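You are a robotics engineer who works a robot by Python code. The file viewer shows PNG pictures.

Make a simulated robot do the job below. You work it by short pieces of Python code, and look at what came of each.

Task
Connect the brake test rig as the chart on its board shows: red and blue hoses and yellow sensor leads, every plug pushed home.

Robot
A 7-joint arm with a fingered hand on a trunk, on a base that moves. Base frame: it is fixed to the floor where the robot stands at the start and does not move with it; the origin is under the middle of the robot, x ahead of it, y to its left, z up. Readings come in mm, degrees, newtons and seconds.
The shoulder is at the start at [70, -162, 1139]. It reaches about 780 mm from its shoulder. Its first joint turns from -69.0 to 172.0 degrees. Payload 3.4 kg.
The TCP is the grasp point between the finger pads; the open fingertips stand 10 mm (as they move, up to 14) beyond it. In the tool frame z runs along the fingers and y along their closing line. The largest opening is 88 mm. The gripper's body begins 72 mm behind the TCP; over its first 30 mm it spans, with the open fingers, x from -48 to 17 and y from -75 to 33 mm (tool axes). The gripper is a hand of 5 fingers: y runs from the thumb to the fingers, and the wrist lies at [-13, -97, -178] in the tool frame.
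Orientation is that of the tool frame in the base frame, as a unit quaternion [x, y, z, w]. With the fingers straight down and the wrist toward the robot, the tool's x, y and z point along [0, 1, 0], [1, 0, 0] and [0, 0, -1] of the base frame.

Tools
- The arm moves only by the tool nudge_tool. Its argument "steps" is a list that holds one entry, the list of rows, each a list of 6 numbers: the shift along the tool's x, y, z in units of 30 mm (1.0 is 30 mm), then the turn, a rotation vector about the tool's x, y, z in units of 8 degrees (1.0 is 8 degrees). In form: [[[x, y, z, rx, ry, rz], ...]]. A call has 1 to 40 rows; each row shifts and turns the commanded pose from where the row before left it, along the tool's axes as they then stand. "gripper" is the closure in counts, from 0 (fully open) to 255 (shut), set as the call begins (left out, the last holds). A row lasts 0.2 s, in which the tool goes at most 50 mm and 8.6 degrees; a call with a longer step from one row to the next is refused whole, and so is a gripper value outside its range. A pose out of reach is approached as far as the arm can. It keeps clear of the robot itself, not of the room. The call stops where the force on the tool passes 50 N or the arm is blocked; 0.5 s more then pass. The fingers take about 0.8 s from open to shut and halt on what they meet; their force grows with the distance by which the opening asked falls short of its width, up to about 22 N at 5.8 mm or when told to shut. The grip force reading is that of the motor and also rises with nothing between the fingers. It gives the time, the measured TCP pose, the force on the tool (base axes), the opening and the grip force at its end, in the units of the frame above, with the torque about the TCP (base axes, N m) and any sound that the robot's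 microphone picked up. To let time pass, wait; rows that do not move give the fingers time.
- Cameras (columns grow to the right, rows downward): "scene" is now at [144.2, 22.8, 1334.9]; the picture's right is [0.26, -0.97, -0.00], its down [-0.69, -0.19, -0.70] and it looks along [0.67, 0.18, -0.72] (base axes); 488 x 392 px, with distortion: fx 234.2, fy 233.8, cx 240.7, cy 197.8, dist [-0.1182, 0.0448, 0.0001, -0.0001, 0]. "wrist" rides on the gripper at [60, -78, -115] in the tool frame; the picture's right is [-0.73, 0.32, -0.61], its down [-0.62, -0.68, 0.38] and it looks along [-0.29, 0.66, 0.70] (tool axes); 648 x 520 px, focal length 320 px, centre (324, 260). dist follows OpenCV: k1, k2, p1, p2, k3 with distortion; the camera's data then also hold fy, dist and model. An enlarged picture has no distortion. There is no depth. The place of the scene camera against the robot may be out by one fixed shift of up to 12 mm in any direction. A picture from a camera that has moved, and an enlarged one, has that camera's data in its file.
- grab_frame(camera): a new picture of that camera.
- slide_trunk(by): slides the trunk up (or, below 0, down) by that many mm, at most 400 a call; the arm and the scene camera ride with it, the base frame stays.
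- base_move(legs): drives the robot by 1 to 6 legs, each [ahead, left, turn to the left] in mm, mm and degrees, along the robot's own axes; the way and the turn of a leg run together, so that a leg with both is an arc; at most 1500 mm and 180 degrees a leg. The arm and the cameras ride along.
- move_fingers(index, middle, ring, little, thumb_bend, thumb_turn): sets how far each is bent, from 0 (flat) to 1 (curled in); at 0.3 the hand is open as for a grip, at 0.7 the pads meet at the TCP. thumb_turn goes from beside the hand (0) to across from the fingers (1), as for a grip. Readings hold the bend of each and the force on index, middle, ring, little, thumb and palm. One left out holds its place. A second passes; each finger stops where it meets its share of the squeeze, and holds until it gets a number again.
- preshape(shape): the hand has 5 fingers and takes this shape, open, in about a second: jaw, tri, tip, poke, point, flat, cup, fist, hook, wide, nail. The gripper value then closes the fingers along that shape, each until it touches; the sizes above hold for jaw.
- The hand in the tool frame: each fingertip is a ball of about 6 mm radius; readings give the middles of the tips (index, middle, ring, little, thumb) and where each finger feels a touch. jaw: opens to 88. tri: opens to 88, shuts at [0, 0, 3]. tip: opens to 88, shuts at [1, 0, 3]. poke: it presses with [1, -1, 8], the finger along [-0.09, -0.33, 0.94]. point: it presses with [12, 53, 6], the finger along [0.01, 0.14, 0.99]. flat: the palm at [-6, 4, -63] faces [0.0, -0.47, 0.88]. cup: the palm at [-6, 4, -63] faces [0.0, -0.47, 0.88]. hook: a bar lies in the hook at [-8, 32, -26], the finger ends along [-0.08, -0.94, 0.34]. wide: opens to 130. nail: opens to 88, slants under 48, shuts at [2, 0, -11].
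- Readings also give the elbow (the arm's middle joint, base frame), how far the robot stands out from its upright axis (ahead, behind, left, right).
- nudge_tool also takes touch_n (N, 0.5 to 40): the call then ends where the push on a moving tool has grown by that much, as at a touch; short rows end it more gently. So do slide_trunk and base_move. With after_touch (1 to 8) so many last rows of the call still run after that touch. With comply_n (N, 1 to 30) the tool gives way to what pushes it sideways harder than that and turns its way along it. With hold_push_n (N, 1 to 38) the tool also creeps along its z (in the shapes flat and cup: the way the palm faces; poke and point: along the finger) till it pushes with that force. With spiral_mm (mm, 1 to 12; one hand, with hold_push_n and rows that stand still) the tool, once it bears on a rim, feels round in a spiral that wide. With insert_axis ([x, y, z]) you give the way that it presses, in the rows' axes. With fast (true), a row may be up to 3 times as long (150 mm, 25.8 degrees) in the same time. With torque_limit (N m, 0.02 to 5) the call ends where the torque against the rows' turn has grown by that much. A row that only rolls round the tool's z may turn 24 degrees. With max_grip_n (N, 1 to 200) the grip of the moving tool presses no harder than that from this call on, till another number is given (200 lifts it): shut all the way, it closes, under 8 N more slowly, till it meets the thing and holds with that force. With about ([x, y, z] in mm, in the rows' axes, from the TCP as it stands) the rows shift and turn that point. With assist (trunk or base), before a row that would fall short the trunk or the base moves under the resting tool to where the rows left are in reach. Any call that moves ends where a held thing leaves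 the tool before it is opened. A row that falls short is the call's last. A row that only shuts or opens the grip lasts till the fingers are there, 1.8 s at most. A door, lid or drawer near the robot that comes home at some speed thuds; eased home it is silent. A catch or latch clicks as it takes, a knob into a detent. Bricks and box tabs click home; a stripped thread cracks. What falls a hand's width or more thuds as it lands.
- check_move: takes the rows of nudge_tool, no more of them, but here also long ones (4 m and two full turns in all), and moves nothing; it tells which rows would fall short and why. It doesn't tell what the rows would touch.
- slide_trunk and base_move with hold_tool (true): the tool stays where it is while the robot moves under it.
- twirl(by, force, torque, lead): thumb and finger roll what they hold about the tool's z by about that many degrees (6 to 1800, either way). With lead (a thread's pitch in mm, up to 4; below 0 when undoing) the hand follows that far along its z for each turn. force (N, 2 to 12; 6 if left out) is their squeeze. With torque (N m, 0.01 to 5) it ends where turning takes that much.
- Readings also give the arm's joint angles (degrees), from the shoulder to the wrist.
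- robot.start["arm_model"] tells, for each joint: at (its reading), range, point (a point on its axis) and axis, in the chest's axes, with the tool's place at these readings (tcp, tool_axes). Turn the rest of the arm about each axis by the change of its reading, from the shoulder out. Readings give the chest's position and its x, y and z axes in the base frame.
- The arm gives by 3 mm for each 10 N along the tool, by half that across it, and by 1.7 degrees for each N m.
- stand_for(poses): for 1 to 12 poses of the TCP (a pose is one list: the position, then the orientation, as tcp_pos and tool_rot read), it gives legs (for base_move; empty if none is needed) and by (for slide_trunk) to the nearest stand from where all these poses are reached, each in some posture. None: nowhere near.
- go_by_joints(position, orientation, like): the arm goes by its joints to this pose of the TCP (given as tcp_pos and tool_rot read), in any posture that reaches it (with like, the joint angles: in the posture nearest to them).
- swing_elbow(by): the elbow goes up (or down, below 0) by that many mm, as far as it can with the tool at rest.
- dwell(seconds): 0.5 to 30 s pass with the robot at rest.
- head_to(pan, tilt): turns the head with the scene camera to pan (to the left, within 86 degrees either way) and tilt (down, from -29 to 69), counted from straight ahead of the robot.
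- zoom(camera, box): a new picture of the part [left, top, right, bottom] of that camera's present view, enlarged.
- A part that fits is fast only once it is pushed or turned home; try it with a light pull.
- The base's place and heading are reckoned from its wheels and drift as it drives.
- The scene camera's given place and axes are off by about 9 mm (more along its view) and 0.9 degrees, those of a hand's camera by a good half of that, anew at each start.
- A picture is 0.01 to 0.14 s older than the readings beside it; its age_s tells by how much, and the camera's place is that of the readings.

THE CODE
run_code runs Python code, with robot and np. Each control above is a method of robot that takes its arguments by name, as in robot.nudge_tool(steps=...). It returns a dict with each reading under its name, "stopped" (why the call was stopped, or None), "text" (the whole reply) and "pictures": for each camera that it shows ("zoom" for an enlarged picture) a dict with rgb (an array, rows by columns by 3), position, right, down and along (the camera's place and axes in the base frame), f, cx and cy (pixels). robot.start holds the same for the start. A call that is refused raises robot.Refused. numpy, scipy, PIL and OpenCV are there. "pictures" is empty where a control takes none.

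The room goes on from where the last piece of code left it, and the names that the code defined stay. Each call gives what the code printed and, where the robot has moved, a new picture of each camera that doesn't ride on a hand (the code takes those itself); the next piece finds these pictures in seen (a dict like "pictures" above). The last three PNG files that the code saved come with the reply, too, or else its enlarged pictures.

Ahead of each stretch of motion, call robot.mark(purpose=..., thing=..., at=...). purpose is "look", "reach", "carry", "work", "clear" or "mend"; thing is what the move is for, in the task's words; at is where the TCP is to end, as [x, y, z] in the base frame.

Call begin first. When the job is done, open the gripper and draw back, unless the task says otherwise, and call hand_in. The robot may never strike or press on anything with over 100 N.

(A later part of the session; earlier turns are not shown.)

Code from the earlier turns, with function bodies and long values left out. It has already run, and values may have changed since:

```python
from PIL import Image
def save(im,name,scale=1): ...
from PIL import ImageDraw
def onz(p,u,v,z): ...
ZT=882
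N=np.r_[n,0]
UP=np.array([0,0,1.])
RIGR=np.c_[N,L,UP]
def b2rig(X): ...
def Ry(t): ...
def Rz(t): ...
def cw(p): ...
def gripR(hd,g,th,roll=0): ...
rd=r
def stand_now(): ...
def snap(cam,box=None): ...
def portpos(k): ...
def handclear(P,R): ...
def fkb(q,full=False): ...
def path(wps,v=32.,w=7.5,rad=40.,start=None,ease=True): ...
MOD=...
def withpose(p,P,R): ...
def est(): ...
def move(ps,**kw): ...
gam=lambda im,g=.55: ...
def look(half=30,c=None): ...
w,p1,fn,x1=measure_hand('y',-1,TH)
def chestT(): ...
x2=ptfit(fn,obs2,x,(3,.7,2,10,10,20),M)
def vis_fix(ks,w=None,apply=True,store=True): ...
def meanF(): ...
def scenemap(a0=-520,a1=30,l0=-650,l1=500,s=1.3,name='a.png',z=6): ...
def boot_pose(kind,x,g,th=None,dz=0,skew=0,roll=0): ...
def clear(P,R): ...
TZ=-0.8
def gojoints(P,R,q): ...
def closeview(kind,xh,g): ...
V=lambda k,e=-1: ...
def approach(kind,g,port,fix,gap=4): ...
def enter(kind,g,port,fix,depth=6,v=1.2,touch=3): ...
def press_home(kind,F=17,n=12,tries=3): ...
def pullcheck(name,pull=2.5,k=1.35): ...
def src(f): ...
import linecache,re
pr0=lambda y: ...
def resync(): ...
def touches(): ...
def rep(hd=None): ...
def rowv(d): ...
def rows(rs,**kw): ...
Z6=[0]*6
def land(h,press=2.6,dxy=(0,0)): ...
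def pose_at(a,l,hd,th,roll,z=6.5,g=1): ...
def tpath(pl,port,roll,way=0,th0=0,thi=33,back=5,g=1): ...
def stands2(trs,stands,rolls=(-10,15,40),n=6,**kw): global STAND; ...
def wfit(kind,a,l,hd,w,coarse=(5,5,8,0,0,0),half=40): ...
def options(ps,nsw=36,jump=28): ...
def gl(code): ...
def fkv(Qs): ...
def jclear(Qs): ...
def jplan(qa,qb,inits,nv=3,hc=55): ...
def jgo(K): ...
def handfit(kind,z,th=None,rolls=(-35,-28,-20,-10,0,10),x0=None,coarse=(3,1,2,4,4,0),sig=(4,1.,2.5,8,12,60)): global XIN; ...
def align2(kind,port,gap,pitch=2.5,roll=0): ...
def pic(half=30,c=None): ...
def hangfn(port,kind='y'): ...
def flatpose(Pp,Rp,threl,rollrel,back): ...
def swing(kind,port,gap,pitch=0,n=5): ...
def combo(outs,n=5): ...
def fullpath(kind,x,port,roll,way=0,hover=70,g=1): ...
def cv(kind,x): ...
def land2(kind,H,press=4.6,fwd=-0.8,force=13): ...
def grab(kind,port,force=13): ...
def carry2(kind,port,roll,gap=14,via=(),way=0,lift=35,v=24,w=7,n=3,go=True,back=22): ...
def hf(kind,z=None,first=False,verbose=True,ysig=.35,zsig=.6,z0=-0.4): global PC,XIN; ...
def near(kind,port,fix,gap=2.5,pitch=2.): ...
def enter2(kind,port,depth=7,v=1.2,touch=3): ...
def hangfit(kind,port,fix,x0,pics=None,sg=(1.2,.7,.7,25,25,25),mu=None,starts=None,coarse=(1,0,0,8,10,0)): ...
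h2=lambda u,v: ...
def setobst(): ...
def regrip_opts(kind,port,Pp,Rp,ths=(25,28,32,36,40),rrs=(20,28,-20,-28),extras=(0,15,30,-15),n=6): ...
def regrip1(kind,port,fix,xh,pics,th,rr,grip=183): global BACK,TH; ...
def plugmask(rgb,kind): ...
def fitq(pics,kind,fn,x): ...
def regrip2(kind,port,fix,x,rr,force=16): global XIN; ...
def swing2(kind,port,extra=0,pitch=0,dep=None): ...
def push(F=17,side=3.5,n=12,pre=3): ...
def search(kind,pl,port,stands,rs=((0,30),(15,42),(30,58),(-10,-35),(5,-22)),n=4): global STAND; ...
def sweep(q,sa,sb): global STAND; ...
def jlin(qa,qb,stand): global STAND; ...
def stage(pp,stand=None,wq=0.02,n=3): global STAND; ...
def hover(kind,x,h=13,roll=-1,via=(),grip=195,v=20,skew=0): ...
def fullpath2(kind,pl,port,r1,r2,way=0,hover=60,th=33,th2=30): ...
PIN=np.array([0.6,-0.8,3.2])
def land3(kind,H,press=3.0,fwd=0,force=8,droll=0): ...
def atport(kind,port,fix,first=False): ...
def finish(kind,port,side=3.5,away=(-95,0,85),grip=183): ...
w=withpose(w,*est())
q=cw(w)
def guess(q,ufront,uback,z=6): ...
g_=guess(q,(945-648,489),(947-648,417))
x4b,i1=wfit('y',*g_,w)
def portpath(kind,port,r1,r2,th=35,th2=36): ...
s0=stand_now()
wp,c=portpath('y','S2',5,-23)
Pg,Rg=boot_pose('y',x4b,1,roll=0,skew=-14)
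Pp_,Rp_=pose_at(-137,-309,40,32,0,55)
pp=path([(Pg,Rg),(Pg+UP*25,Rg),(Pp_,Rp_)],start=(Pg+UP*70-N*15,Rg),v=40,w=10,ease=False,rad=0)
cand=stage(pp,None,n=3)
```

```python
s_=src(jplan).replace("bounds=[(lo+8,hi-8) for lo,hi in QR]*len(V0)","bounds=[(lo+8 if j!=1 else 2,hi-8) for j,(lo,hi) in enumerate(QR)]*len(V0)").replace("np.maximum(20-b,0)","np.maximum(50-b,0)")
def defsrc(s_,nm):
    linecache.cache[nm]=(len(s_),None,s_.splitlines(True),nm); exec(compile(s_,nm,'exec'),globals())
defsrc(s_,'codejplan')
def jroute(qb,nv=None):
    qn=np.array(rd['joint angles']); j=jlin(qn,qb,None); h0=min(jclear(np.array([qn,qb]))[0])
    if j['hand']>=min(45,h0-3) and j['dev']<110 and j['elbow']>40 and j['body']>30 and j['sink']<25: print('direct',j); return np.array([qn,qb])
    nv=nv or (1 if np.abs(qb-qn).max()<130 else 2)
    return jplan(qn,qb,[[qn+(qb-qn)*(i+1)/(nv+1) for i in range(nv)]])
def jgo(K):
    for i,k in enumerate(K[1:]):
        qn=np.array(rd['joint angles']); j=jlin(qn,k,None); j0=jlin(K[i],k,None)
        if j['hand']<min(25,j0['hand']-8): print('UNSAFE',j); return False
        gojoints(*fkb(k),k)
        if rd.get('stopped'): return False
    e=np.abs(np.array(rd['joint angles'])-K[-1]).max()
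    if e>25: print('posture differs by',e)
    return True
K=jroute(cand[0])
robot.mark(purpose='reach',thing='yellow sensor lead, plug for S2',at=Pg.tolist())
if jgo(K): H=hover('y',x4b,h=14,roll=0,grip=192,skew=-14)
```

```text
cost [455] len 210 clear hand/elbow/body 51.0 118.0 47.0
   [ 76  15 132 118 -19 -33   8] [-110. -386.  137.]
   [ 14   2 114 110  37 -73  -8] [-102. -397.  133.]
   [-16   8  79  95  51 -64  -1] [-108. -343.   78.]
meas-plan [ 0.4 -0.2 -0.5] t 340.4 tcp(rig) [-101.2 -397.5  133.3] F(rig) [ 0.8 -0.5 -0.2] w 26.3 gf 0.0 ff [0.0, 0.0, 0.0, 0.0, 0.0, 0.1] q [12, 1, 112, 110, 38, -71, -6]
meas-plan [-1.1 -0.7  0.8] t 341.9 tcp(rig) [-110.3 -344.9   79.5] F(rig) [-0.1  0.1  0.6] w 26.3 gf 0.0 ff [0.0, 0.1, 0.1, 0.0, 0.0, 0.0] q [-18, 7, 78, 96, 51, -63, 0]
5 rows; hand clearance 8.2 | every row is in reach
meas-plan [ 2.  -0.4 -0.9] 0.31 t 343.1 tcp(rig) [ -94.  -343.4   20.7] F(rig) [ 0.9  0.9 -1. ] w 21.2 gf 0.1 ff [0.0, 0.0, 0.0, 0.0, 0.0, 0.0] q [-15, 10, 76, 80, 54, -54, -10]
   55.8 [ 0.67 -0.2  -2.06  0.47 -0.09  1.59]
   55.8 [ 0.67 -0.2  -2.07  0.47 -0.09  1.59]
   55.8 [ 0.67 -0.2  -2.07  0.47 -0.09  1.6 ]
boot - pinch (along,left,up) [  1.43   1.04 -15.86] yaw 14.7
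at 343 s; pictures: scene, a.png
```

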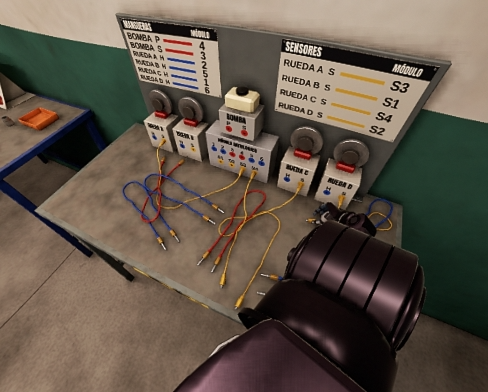

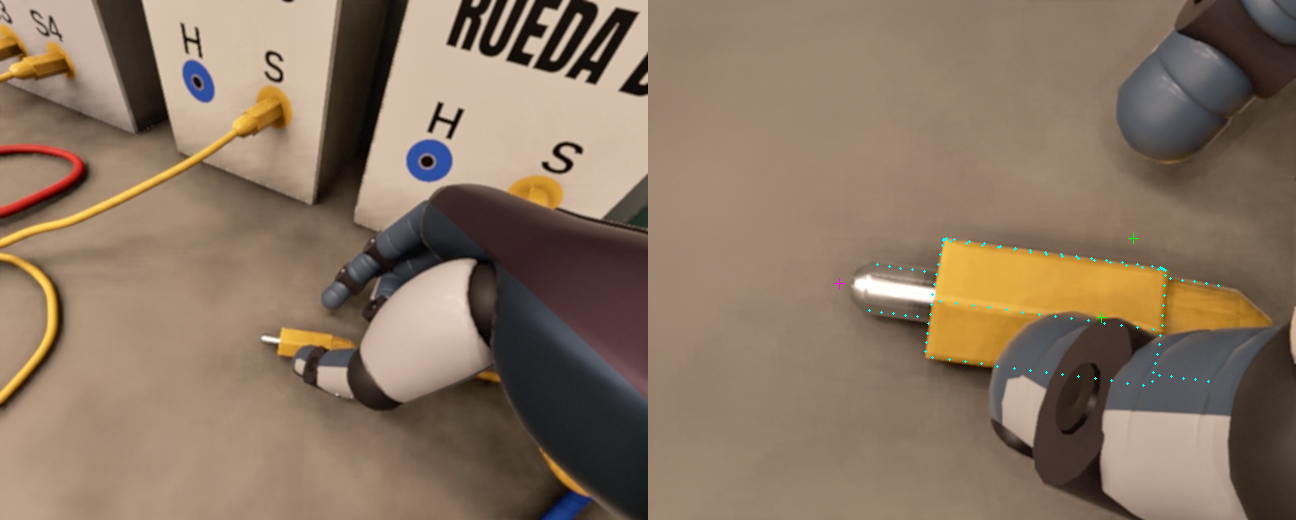

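```python
H['x'][3]=TZ
H2=land3('y',H,press=3.5,fwd=.8,force=12)
if 3<meanF()[2]<13:
    rows([Z6]*4,gripper=255,max_grip_n=12); rep(H2['hd']); i1=hf('y',first=True,zsig=1.2,z0=-1)
    robot.mark(purpose='carry',thing='yellow plug to S2',at=(portpos('S2')-N*28).tolist())
    rows([rowv((0,0,3)),rowv((0,0,3)),rowv((0,0,4))]); rep(H2['hd']); i2=hf('y',first=True,zsig=1.2,z0=-1)
    save(np.hstack([i1,i2]),'b.png')
```

```text
meas-plan [-0.6 -0.5  4.1] 0.22 t 344.9 tcp(rig) [ -97.  -342.3    9.7] F(rig) [-1.  -0.7  7.8] w 23.0 gf 0.1 ff [2.9, 0.1, 0.0, 0.1, 5.7, 0.0] q [-14, 10, 75, 78, 55, -52, -12]
   mean F(rig) [-0.5 -0.9  8. ]
   > touch: [[-3.8, 16.4, 8.8], -, -, -, [-4.2, -19.7, 9.1]]
  tip 0 [ 0.1 16.   2.8] z 8.05 touch(along,left,up) [-0.2 -0.4 -7.2] f 2.9
  tip 4 [  1.2 -18.1   1.9] z 9.33 touch(along,left,up) [-0.3  1.7 -9. ] f 5.7
   59.7 [-0.95 -0.79  0.06 -0.17 -0.21 -0.54]
   59.6 [-0.95 -0.79  0.06 -0.18 -0.2  -0.55]
   59.0 [ 0.13 -0.27 -1.84 -0.25 -0.13 -1.3 ]
boot - pinch (along,left,up) [-1.67 -0.2  -2.65] yaw 14.6
t 346.2 tcp(rig) [ -97.1 -341.8    9.8] F(rig) [ 0.1 -1.4  8.2] w 5.8 gf 4.9 ff [10.1, 0.0, 0.0, 0.1, 11.5, 0.0] q [-14, 10, 75, 78, 55, -52, -12]
   mean F(rig) [-0.8 -1.5  9. ]
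   > touch: [[-0.6, 6.7, 4.8], -, -, -, [1.0, -7.7, 5.0]]
  tip 0 [ 0.8 10.4  4.4] z 7.13 touch(along,left,up) [-0.   3.8 -1.1] f 10.1
  tip 4 [  2.3 -11.    3. ] z 9.07 touch(along,left,up) [-0.9 -3.2 -2.4] f 11.5
   43.9 [-3.1 -0.2  0.3  8.   4.6  0.3] tip [-103.4 -314.1    4.2]
   39.6 [-3.  -0.2  0.1  6.5  6.9  0.6] tip [-102.6 -314.     2.9]
plug axis [-0.237  0.968 -0.078] centre [ -98.1 -335.8    6. ] in tool [ 2.9 -0.9  6.2]
  PC [ 0.6  -0.26  4.54]
t 347.4 tcp(rig) [ -96.6 -341.    15. ] F(rig) [-0.5  0.4  0.7] w 5.9 gf 5.7 ff [3.8, 0.1, 0.0, 0.0, 3.2, 0.0] q [-14, 10, 75, 80, 54, -54, -10]
   > touch: [[-0.5, 5.3, 5.5], -, -, -, [-0.4, -4.2, 4.0]]
  tip 0 [0.9 6.6 2.9] z 14.34 touch(along,left,up) [ 0.5  1.2 -2.9] f 3.8
  tip 4 [-0.1 -7.2  1.4] z 15.100000000000001 touch(along,left,up) [ 0.3 -3.2 -2.4] f 3.2
   26.6 [-3.2  0.1 -2.3  6.6  2.8 -1.8] tip [-102.1 -314.6    8.4]
plug axis [-0.212  0.976 -0.046] centre [ -97.4 -336.5    9.4] in tool [ 0.7 -0.3  7.7]
  PC [-0.2   0.47  3.97]
at 347 s; pictures: scene, a.png, b.png
```

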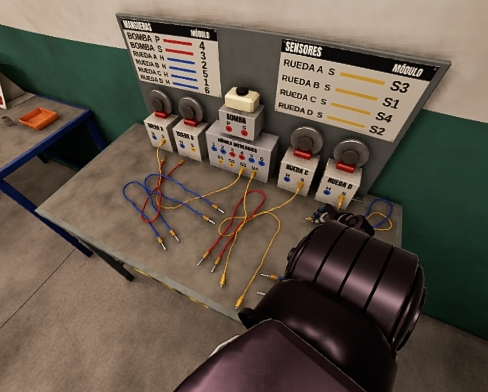

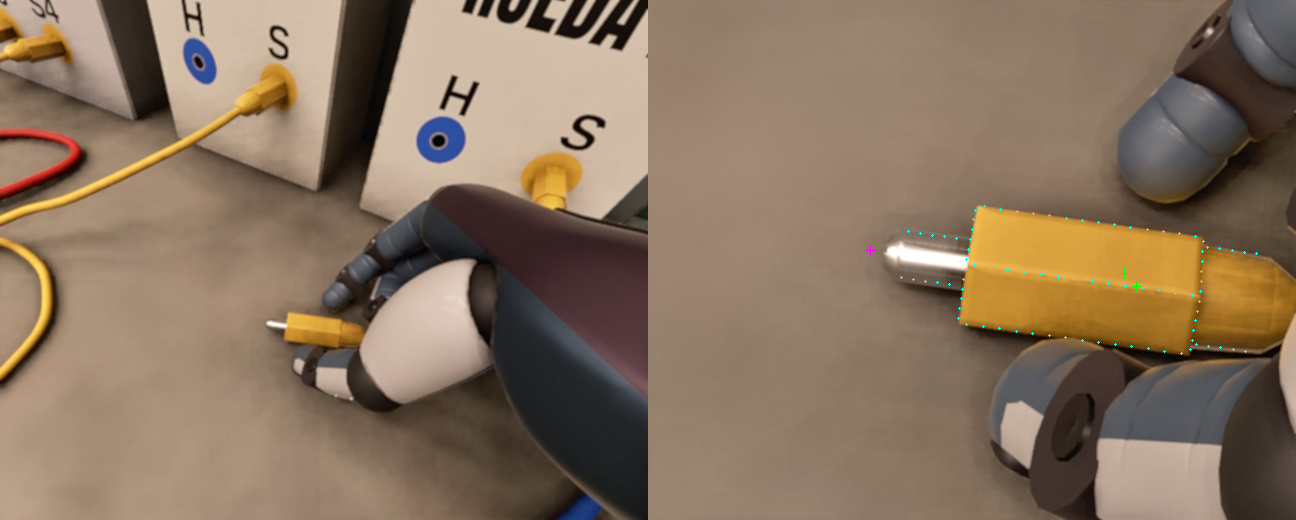

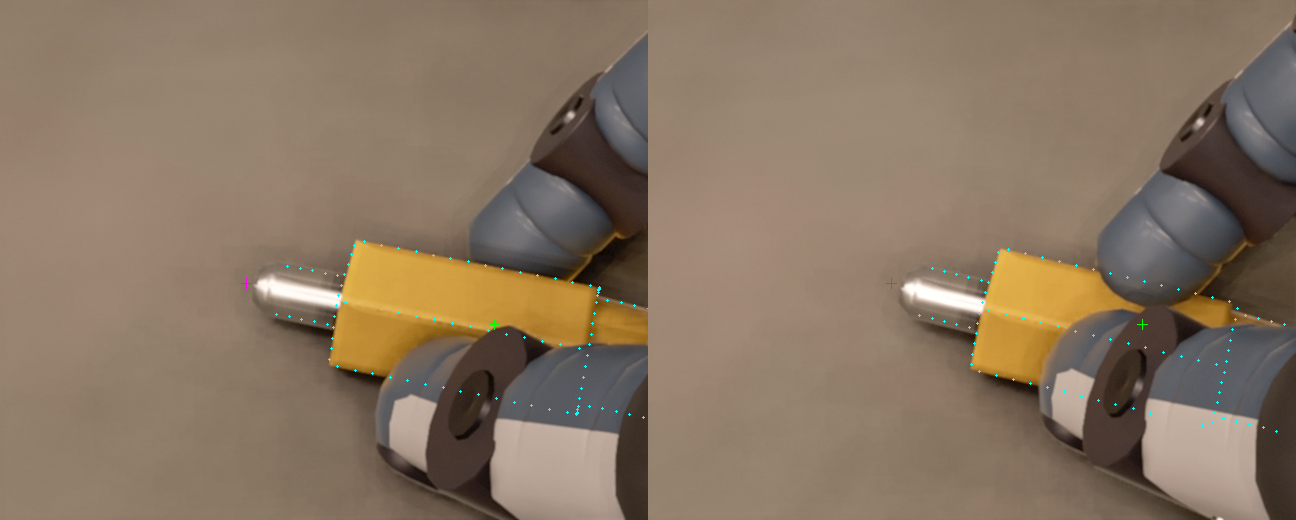

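```python
robot.mark(purpose='mend',thing='grip the yellow plug for S2 anew',at=(est()[0]-UP*6).tolist())
hv=Rz(np.radians(103))@np.array([1.,0,0]); lv=Rz(np.radians(103))@np.array([0,1.,0])
rows([Z6,rowv(-hv*2),rowv((0,0,-4)),rowv((0,0,-3.5)),rowv((0,0,-2.5)),Z6,Z6],gripper=192); rep(103)
xx=np.array([-98,-336,104,TZ,0,0.]); H2=cv('y',xx)
if 6<meanF()[2]<15:
    rows([Z6]*3+[rowv(lv*1.2)]*10,gripper=255,max_grip_n=18); rep(103); i1=hf('y',first=True,zsig=1.2,z0=-1); save(i1,'b.png',1.5)
```

```text
t 349.9 tcp(rig) [ -94.9 -341.8    8.8] F(rig) [-0.1  0.8  5.2] w 16.8 gf 0.1 ff [2.7, 0.1, 0.0, 0.1, 4.0, 0.1] q [-14, 10, 75, 77, 56, -52, -12]
   mean F(rig) [-0.3  0.   5. ]
   > touch: [[-2.0, 8.8, 6.0], -, -, -, [-0.7, -10.1, 5.8]]
  tip 0 [ 1.  11.4  2.8] z 7.7 touch(along,left,up) [-0.5  2.7 -4.3] f 2.7
  tip 4 [  1.8 -12.8   2.3] z 8.57 touch(along,left,up) [-0.6 -2.6 -4.3] f 4.0
   53.5 [ 1.26  1.49  0.05  1.07 -0.02 -1.12]
   53.5 [ 1.26  1.49  0.05  1.07 -0.02 -1.12]
   53.5 [ 1.26  1.49  0.04  1.07 -0.02 -1.12]
boot - pinch (along,left,up) [-1.07 -1.11 -2.09] yaw 9.4
at 350 s; pictures: scene, a.png
```

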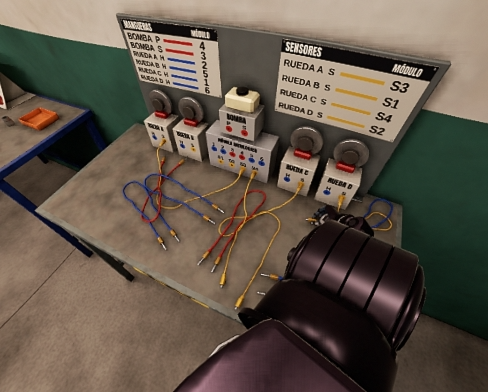

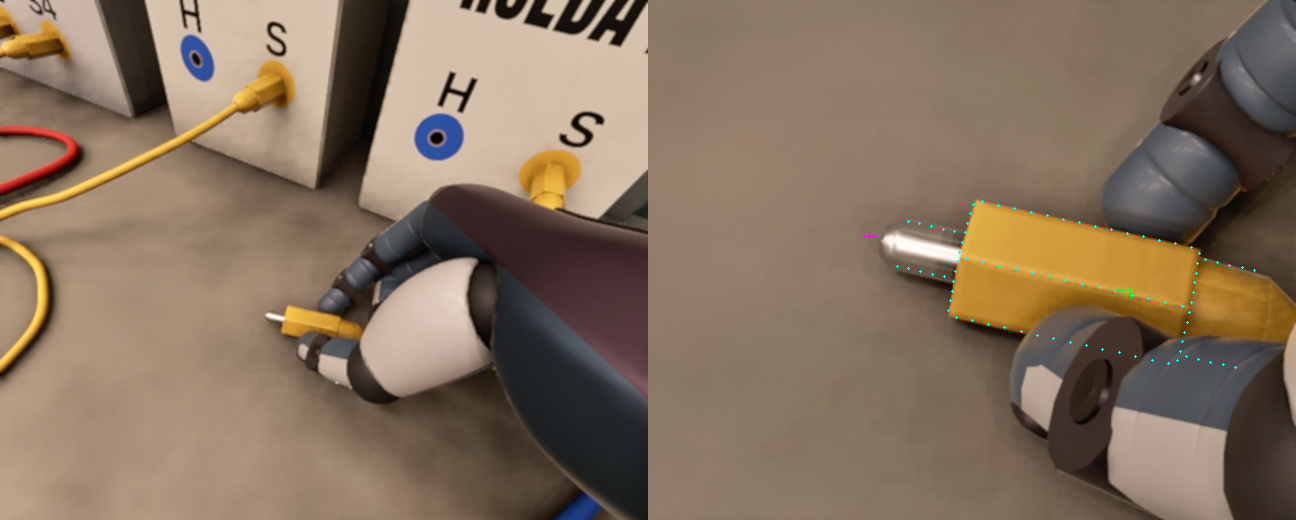

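```python
rows([rowv((0,0,-2.5)),Z6]+[rowv(lv*1.2)]*10,gripper=255,max_grip_n=18); rep(103); i1=hf('y',first=True,zsig=1.2,z0=-1); save(i1,'b.png',1.5)
```

```text
t 352.9 tcp(rig) [-104.2 -345.7    7.3] F(rig) [ 3.8  0.9 10.4] w 12.0 gf 11.2 ff [14.3, 0.0, 0.0, 0.0, 7.3, 0.0] q [-15, 9, 76, 79, 57, -52, -13]
   > touch: [[0.0, 10.3, 5.1], -, -, -, [1.5, -4.9, 3.3]]
  tip 0 [ 1.7 11.8  3. ] z 7.1899999999999995 touch(along,left,up) [-0.1  1.5 -2.7] f 14.3
  tip 4 [ 2.3 -8.4  2.1] z 8.05 touch(along,left,up) [-0.5 -3.5 -1.4] f 7.3
   49.5 [-1.  -0.  -1.   6.8  2.8 -0.6] tip [-107.6 -315.5    3.1]
plug axis [-0.218  0.975 -0.045] centre [-102.7 -337.3    4.1] in tool [4.7 1.9 7.5]
  PC [1.12 2.58 3.7 ]
at 353 s; pictures: scene, b.png
```

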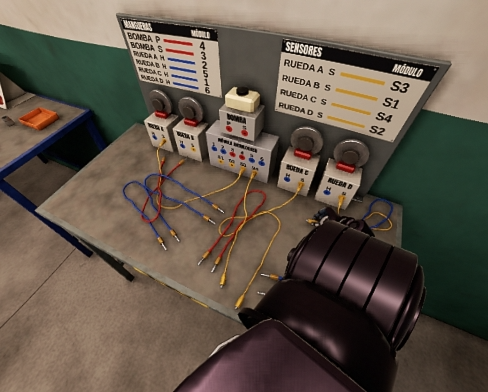

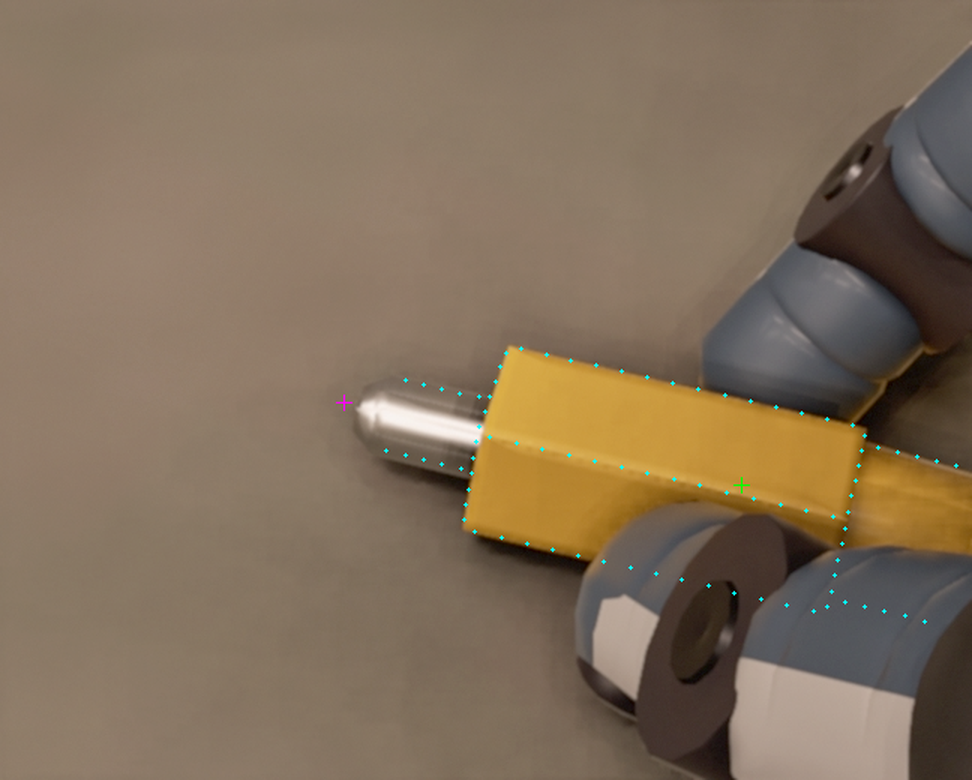

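```python
import time
full=scenemap(-520,30,-700,200,1.3,'a.png')
w,z=look(40)
save(np.hstack([gam(w['rgb'],.8),gam(z['rgb'],.7)]),'b.png'); save(gam(full['rgb'],.8),'c.png',2)
print(rd['text'])
```

```text
time_s: 352.9
tcp_pos: [709.7, -157.5, 887.9]
tool_rot: [0.542, 0.793, 0.162, -0.226]
ft_force: [3.4, 1.9, 10.4]
wrist_torque: [0.05, -0.08, -0.02]
width: 12.0
grasp_force: 11.2
shape: tip
bend: [0.64, 0.97, 0.99, 1.0, 0.66, 1.0]
finger forces: [14.3, 0.0, 0.0, 0.0, 7.3, 0.0]
fingertips: [[1.7, 11.8, 3.0], [-6.9, -3.7, -44.3], [-20.7, -5.6, -51.2], [-30.8, -6.3, -55.9], [2.3, -8.4, 2.1]]
touch: [[0.0, 10.3, 5.1], -, -, -, [1.5, -4.9, 3.3]]
joint angles: [-15.0, 8.8, 75.6, 79.0, 56.6, -52.2, -12.9]
elbow: [401.6, -343.9, 1086.7]
joints allow a turn about the tool's z of: [140.0, -60.0]
trunk travel left (down, up): [-866.0, 74.0]
robot x, y, heading: [167.2, -339.4, 90.2]
stands out: [261.0, 261.0, 261.0, 596.0]
chest position: [170.0, -340.6, 1381.2]
chest axes: [[-0.0042, 1.0, 0.0006], [-1.0, -0.0042, 0.0012], [0.0012, -0.0006, 1.0]]
head pan, tilt: [-49.9, 52.0]
at 353 s; pictures: a.png, b.png, c.png
```

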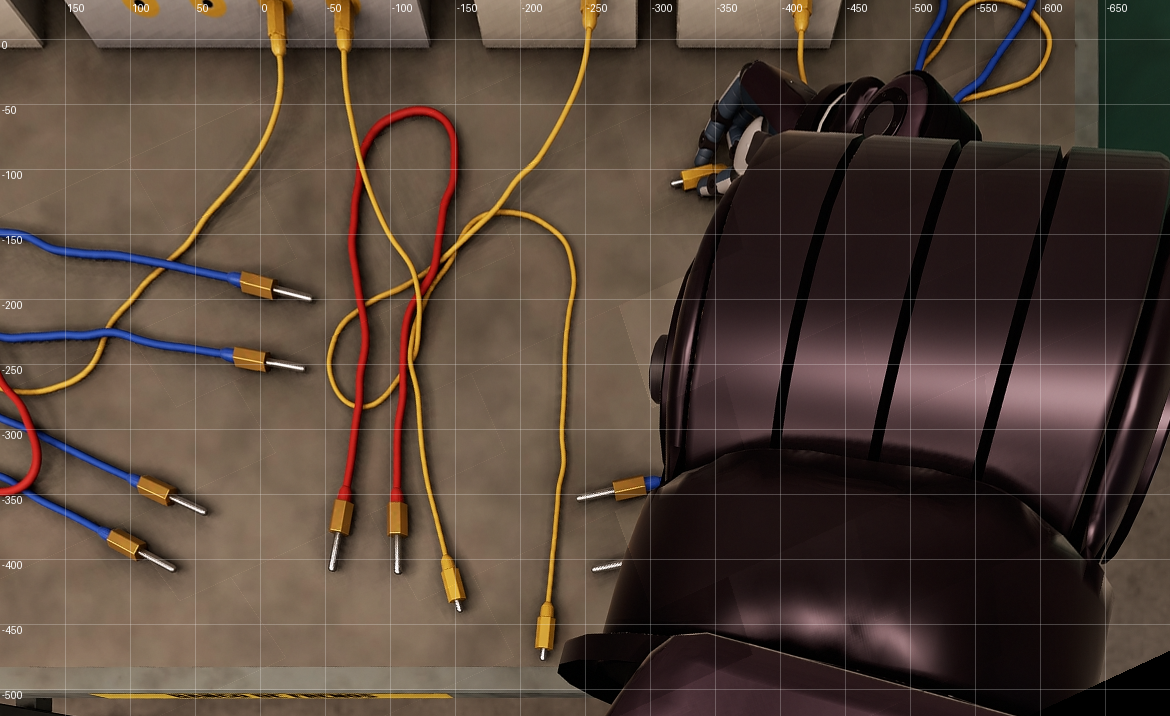

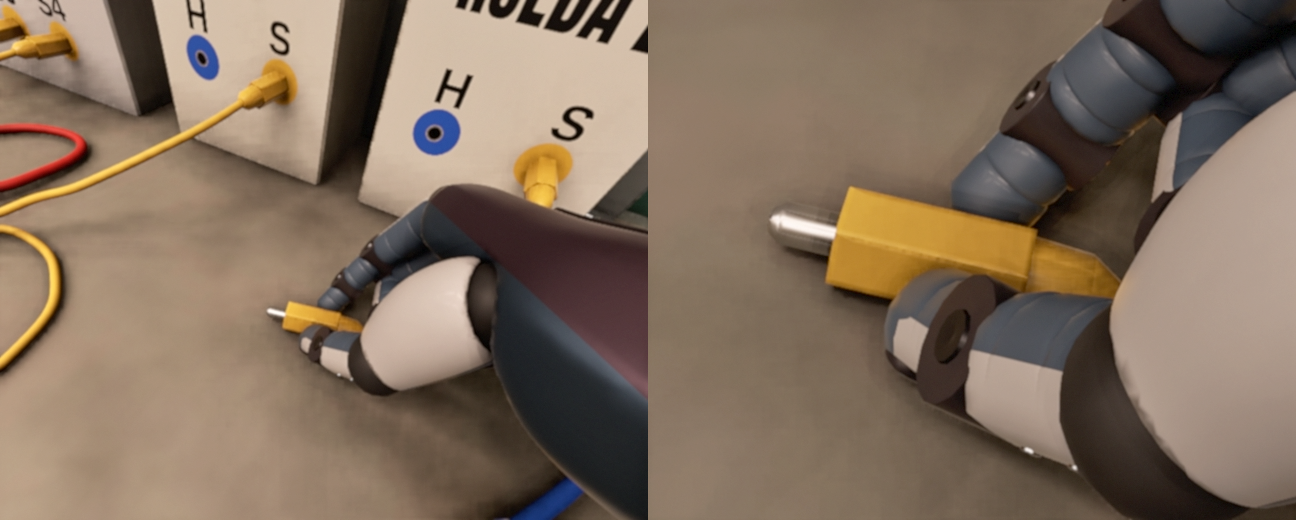

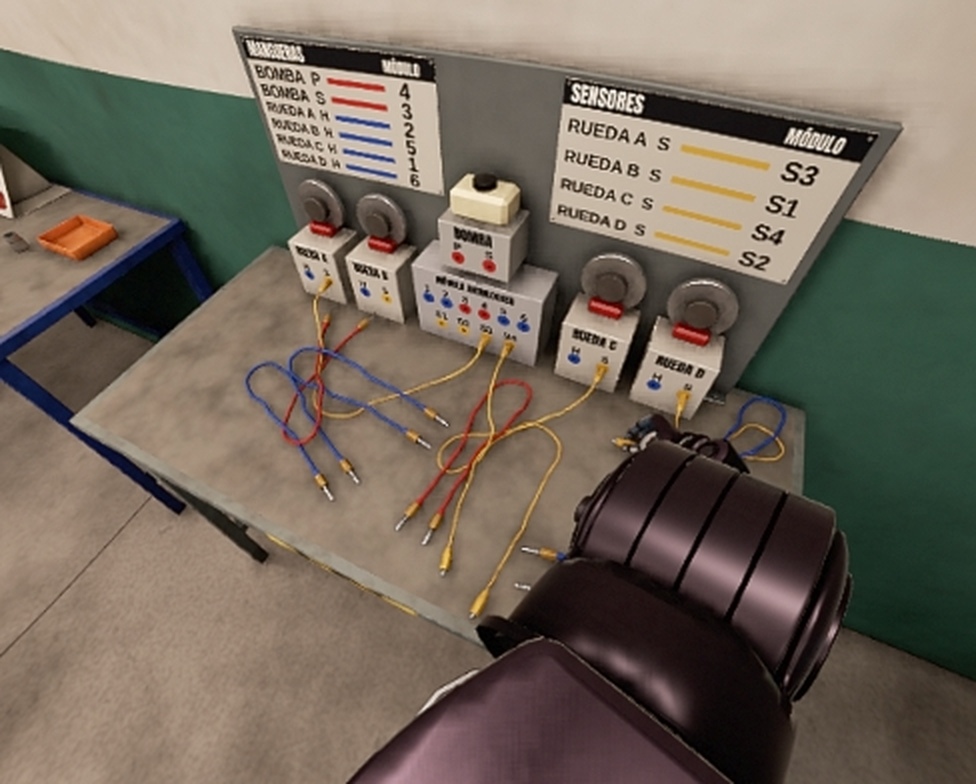

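```python
import inspect, linecache, os, glob
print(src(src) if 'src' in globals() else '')
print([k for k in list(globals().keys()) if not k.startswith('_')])
print(glob.glob('*')[:50])
hits=[]
for k,v in list(globals().items()):
    try:
        if isinstance(v,dict) and 'shape' in v and v['shape']!='tip': hits.append((k,v['shape'],v.get('time_s')))
        if isinstance(v,str) and 'nail' in v: hits.append((k,'str'))
    except Exception as e: pass
print(hits)
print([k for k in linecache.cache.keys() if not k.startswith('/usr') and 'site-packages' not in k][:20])
```

```text
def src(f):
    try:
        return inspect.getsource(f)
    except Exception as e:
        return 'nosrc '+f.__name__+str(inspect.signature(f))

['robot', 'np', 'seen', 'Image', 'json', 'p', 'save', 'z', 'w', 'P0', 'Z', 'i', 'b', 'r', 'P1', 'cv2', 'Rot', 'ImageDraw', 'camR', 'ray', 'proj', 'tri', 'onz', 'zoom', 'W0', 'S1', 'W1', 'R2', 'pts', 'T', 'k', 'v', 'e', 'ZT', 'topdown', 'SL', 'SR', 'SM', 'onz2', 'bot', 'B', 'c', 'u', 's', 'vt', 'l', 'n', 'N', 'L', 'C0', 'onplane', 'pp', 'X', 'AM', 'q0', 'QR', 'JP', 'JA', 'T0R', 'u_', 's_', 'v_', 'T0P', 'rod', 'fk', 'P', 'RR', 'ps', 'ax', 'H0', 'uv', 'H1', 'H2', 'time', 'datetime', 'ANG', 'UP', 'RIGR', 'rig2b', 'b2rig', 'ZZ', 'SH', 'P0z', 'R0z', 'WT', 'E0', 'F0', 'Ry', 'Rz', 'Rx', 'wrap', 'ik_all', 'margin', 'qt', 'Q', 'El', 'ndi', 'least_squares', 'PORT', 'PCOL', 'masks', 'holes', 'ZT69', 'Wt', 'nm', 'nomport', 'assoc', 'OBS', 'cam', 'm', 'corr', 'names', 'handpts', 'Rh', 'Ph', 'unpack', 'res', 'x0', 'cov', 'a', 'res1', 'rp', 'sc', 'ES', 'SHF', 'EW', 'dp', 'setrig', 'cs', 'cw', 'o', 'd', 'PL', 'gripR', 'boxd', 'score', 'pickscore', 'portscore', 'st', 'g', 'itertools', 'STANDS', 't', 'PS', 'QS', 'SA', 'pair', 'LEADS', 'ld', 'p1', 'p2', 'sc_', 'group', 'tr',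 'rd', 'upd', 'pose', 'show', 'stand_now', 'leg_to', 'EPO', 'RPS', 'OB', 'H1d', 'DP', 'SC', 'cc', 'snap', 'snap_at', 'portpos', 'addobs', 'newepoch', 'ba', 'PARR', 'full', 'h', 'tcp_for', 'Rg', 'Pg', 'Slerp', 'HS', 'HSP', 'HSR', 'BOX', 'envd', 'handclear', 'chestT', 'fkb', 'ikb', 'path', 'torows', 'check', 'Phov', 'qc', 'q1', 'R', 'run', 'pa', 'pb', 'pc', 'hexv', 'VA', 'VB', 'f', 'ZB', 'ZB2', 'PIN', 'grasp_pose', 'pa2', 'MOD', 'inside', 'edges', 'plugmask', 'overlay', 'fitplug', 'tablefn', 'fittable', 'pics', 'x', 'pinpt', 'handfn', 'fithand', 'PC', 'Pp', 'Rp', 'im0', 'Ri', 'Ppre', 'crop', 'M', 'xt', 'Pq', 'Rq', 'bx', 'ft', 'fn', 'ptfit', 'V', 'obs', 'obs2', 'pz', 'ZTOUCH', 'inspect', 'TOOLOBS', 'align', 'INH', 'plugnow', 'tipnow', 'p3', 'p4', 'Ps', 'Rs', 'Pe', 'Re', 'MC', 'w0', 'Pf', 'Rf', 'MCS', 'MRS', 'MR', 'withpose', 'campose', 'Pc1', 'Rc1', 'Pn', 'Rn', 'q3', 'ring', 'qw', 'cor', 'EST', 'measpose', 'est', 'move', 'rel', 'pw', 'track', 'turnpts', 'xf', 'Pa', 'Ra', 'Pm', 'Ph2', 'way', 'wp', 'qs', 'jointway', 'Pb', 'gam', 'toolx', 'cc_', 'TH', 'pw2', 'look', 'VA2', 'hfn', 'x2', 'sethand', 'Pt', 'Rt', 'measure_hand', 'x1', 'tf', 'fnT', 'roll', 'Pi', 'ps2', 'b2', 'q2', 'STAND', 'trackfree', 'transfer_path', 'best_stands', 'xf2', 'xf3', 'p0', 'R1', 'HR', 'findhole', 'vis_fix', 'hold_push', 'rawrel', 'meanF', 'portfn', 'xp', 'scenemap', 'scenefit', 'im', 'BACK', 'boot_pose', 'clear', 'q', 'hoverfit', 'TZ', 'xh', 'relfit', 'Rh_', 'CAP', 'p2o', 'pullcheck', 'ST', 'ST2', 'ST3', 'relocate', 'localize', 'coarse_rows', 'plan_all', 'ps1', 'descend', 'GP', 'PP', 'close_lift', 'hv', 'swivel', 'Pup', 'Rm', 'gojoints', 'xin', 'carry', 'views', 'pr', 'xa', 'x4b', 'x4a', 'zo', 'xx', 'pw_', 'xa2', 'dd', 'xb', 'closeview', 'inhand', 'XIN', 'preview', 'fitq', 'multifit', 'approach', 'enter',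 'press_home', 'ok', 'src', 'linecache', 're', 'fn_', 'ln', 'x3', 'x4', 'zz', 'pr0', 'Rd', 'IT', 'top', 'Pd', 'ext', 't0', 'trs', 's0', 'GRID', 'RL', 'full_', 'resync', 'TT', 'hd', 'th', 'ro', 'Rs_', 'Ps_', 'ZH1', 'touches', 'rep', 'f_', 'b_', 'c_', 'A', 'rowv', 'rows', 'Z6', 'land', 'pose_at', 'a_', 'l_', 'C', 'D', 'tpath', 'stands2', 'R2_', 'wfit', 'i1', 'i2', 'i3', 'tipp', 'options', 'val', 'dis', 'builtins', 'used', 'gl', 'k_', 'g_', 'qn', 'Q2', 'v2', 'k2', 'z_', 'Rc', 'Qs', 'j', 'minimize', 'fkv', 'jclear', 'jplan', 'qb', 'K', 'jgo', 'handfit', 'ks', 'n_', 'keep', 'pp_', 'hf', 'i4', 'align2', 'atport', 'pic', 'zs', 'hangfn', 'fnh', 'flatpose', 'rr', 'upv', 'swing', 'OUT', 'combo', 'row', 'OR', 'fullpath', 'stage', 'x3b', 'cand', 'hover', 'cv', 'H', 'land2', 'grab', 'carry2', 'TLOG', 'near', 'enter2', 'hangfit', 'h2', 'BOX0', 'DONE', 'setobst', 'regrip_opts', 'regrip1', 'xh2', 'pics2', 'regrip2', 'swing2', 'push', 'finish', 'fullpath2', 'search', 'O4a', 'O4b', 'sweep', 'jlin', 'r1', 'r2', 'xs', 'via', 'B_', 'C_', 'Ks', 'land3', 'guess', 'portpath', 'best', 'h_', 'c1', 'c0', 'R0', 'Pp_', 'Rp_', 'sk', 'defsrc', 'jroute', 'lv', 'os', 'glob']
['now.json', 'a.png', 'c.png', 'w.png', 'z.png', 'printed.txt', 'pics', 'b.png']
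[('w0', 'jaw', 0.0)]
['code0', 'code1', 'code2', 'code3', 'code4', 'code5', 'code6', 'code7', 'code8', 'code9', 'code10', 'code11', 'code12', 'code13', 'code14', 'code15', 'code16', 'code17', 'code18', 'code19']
at 353 s; pictures: none, as the robot has not moved
```

```python
ks=[k for k in linecache.cache.keys() if re.match(r'code\d+$',k)]
print(len(ks))
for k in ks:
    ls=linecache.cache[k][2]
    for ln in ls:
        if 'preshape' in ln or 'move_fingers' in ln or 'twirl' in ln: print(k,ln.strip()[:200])
```

```text
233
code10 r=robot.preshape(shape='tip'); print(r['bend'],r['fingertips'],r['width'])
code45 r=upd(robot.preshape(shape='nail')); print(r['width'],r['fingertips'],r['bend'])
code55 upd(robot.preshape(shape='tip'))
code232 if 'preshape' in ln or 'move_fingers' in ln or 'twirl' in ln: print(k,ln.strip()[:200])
at 353 s; pictures: none, as the robot has not moved
```

```python
print(x1,x2); print(os.listdir('pics')[:20])
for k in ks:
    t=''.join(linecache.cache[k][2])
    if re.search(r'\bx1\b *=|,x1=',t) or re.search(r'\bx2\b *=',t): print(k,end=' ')
print()
for k,v in list(globals().items()):
    if isinstance(v,dict) and 'rgb' in v: print(k,v.get('cam'),v.get('ep'),None if 'tcp' not in v else b2rig(v['tcp'][0]).round(),end=' | ')
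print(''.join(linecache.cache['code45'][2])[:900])
```

```text
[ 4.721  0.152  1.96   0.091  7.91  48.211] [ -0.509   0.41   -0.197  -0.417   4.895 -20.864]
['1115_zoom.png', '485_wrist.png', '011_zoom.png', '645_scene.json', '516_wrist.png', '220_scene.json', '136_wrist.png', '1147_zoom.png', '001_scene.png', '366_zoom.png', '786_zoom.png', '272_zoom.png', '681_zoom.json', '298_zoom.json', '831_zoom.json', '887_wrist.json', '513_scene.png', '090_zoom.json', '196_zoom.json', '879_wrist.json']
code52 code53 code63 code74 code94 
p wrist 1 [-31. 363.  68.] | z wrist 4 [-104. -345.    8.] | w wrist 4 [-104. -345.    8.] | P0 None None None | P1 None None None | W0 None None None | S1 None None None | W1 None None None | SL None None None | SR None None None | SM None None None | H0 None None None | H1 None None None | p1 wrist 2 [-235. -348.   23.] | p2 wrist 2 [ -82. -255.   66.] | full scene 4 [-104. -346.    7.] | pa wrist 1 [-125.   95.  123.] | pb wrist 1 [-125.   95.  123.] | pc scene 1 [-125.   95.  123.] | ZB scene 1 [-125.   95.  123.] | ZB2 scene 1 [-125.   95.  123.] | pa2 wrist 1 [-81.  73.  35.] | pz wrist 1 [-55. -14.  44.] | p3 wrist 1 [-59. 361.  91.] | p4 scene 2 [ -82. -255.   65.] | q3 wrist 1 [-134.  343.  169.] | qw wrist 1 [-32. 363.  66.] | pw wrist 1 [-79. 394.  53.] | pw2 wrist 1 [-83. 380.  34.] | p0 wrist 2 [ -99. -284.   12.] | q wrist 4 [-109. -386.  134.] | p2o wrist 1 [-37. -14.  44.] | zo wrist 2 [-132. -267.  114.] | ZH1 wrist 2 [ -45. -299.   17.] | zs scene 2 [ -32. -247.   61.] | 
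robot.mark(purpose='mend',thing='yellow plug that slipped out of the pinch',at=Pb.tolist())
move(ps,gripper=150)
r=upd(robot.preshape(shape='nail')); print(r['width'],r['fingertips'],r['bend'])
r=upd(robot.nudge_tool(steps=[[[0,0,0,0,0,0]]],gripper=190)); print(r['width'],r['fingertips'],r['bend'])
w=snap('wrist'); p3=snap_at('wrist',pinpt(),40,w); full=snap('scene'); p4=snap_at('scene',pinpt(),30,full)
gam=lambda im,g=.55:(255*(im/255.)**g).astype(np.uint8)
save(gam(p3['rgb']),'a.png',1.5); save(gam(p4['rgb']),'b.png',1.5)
at 353 s; pictures: none, as the robot has not moved
```

```python
fs=sorted([f for f in os.listdir('pics') if f.endswith('.png')],key=lambda f:int(f.split('_')[0]))
print(len(fs)); print(open('pics/'+fs[100][:-4]+'.json').read()[:600])
def montage(fl,cols=8,sz=(216,173)):
    rowsN=(len(fl)+cols-1)//cols; I=Image.new('RGB',(cols*sz[0],rowsN*sz[1])); d=ImageDraw.Draw(I)
    for i,f in enumerate(fl):
        im_=Image.fromarray(gam(np.array(Image.open('pics/'+f).convert('RGB')),.7)).resize(sz); I.paste(im_,((i%cols)*sz[0],(i//cols)*sz[1])); d.text(((i%cols)*sz[0]+2,(i//cols)*sz[1]+2),f[:-4],fill=(0,255,255))
    return np.array(I)
fl=[f for f in fs if 'scene' not in f and 85<=int(f.split('_')[0])<=175]
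save(montage(fl[:64]),'a.png')
```

```text
923
{"position": [80.8, 293.2, 1427.0], "right": [0.2243, -0.9745, -0.0014], "down": [-0.6531, -0.1493, -0.7425], "along": [0.7233, 0.1675, -0.6699], "f": 1378.8, "cx": 468.2, "cy": 263.5, "age_s": 0.029}
at 353 s; pictures: a.png
```

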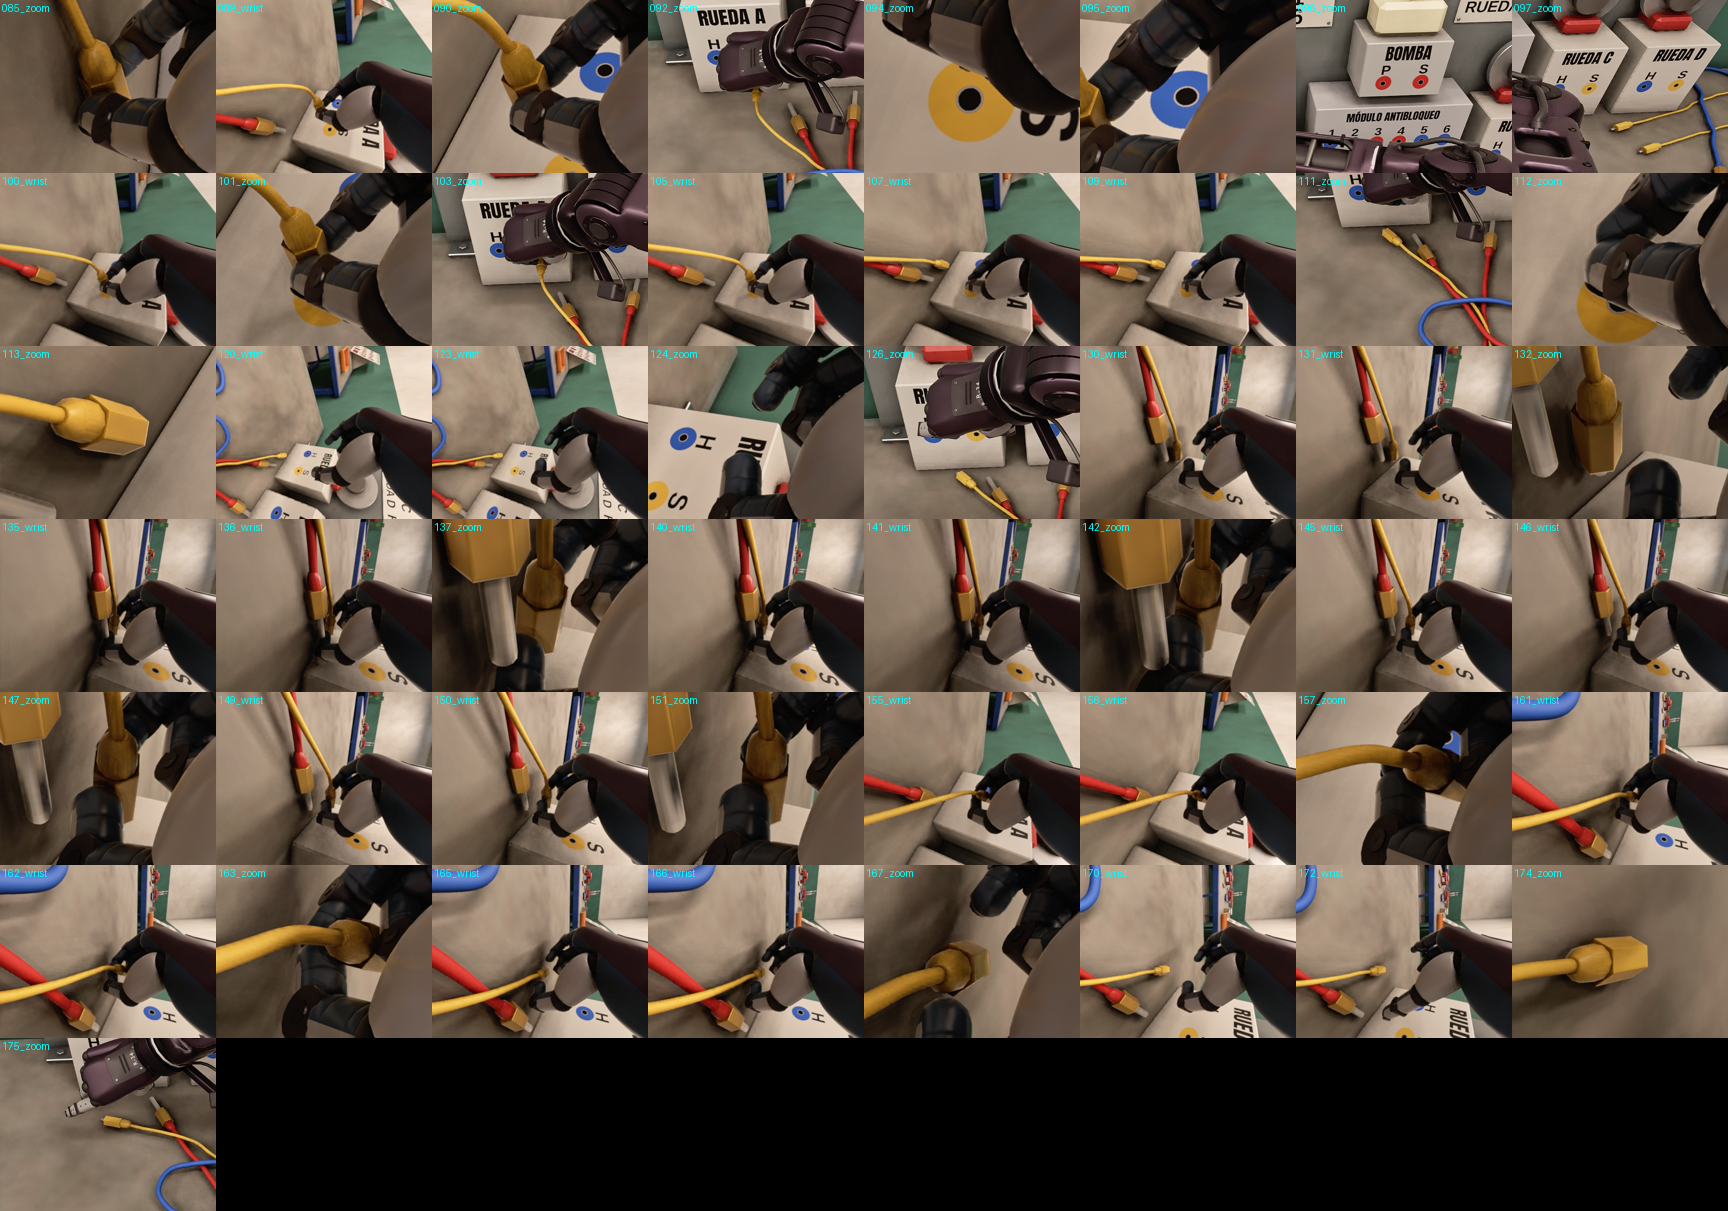

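```python
x4b=np.array([-102.7,-337.3,103,TZ,0,0]); TH=34; BACK=17
Pg,Rg=boot_pose('y',x4b,1,roll=1)
robot.mark(purpose='reach',thing='yellow plug for S2, by its boot',at=Pg.tolist())
print(clear(Pg,Rg))
P,R=est(); Pc=P-UP*meanF()[2]/1.9
ps=[(Pc,R),(P+UP*.5,R),(P+UP*2.5,R)]+path([(Pg+UP*7,Rg)],start=(P+UP*2.5,R),v=7,w=4,ease=False)[1:]
move(ps,gripper=192); rep(103)
H=cv('y',x4b); print(H['x'])
```

```text
[107  73  25   1  20  42  13  36  17   8  25  17  19  13  16  14  16 152 140 141 129 147 132 144 132]
meas-plan [-4.6 -0.2  0.9] 0.56 t 354.2 tcp(rig) [-102.6 -356.4   15.8] F(rig) [-1.  -0.1  0.4] w 23.4 gf 0.0 ff [0.1, 0.1, 0.0, 0.0, 0.0, 0.0] q [-18, 14, 75, 74, 64, -58, -19]
  tip 0 [-0.1 16.9  3.1] z 13.180000000000001 touch(along,left,up) None f 0.1
  tip 4 [ -0.2 -16.1   1.9] z 14.930000000000001 touch(along,left,up) None f 0.0
   75.8 [-4.1  -0.98 -0.17  6.66  0.29  0.14]
   67.7 [-4.41 -1.38  0.47  5.6   2.21  0.98]
   67.2 [-4.44 -1.41  0.52  5.5   2.4   1.03]
boot - pinch (along,left,up) [ 0.18 -1.09 -8.14] yaw 6.9
[-106.802 -338.277  109.658   -0.968    0.       0.   ]
at 354 s; pictures: scene, a.png
```

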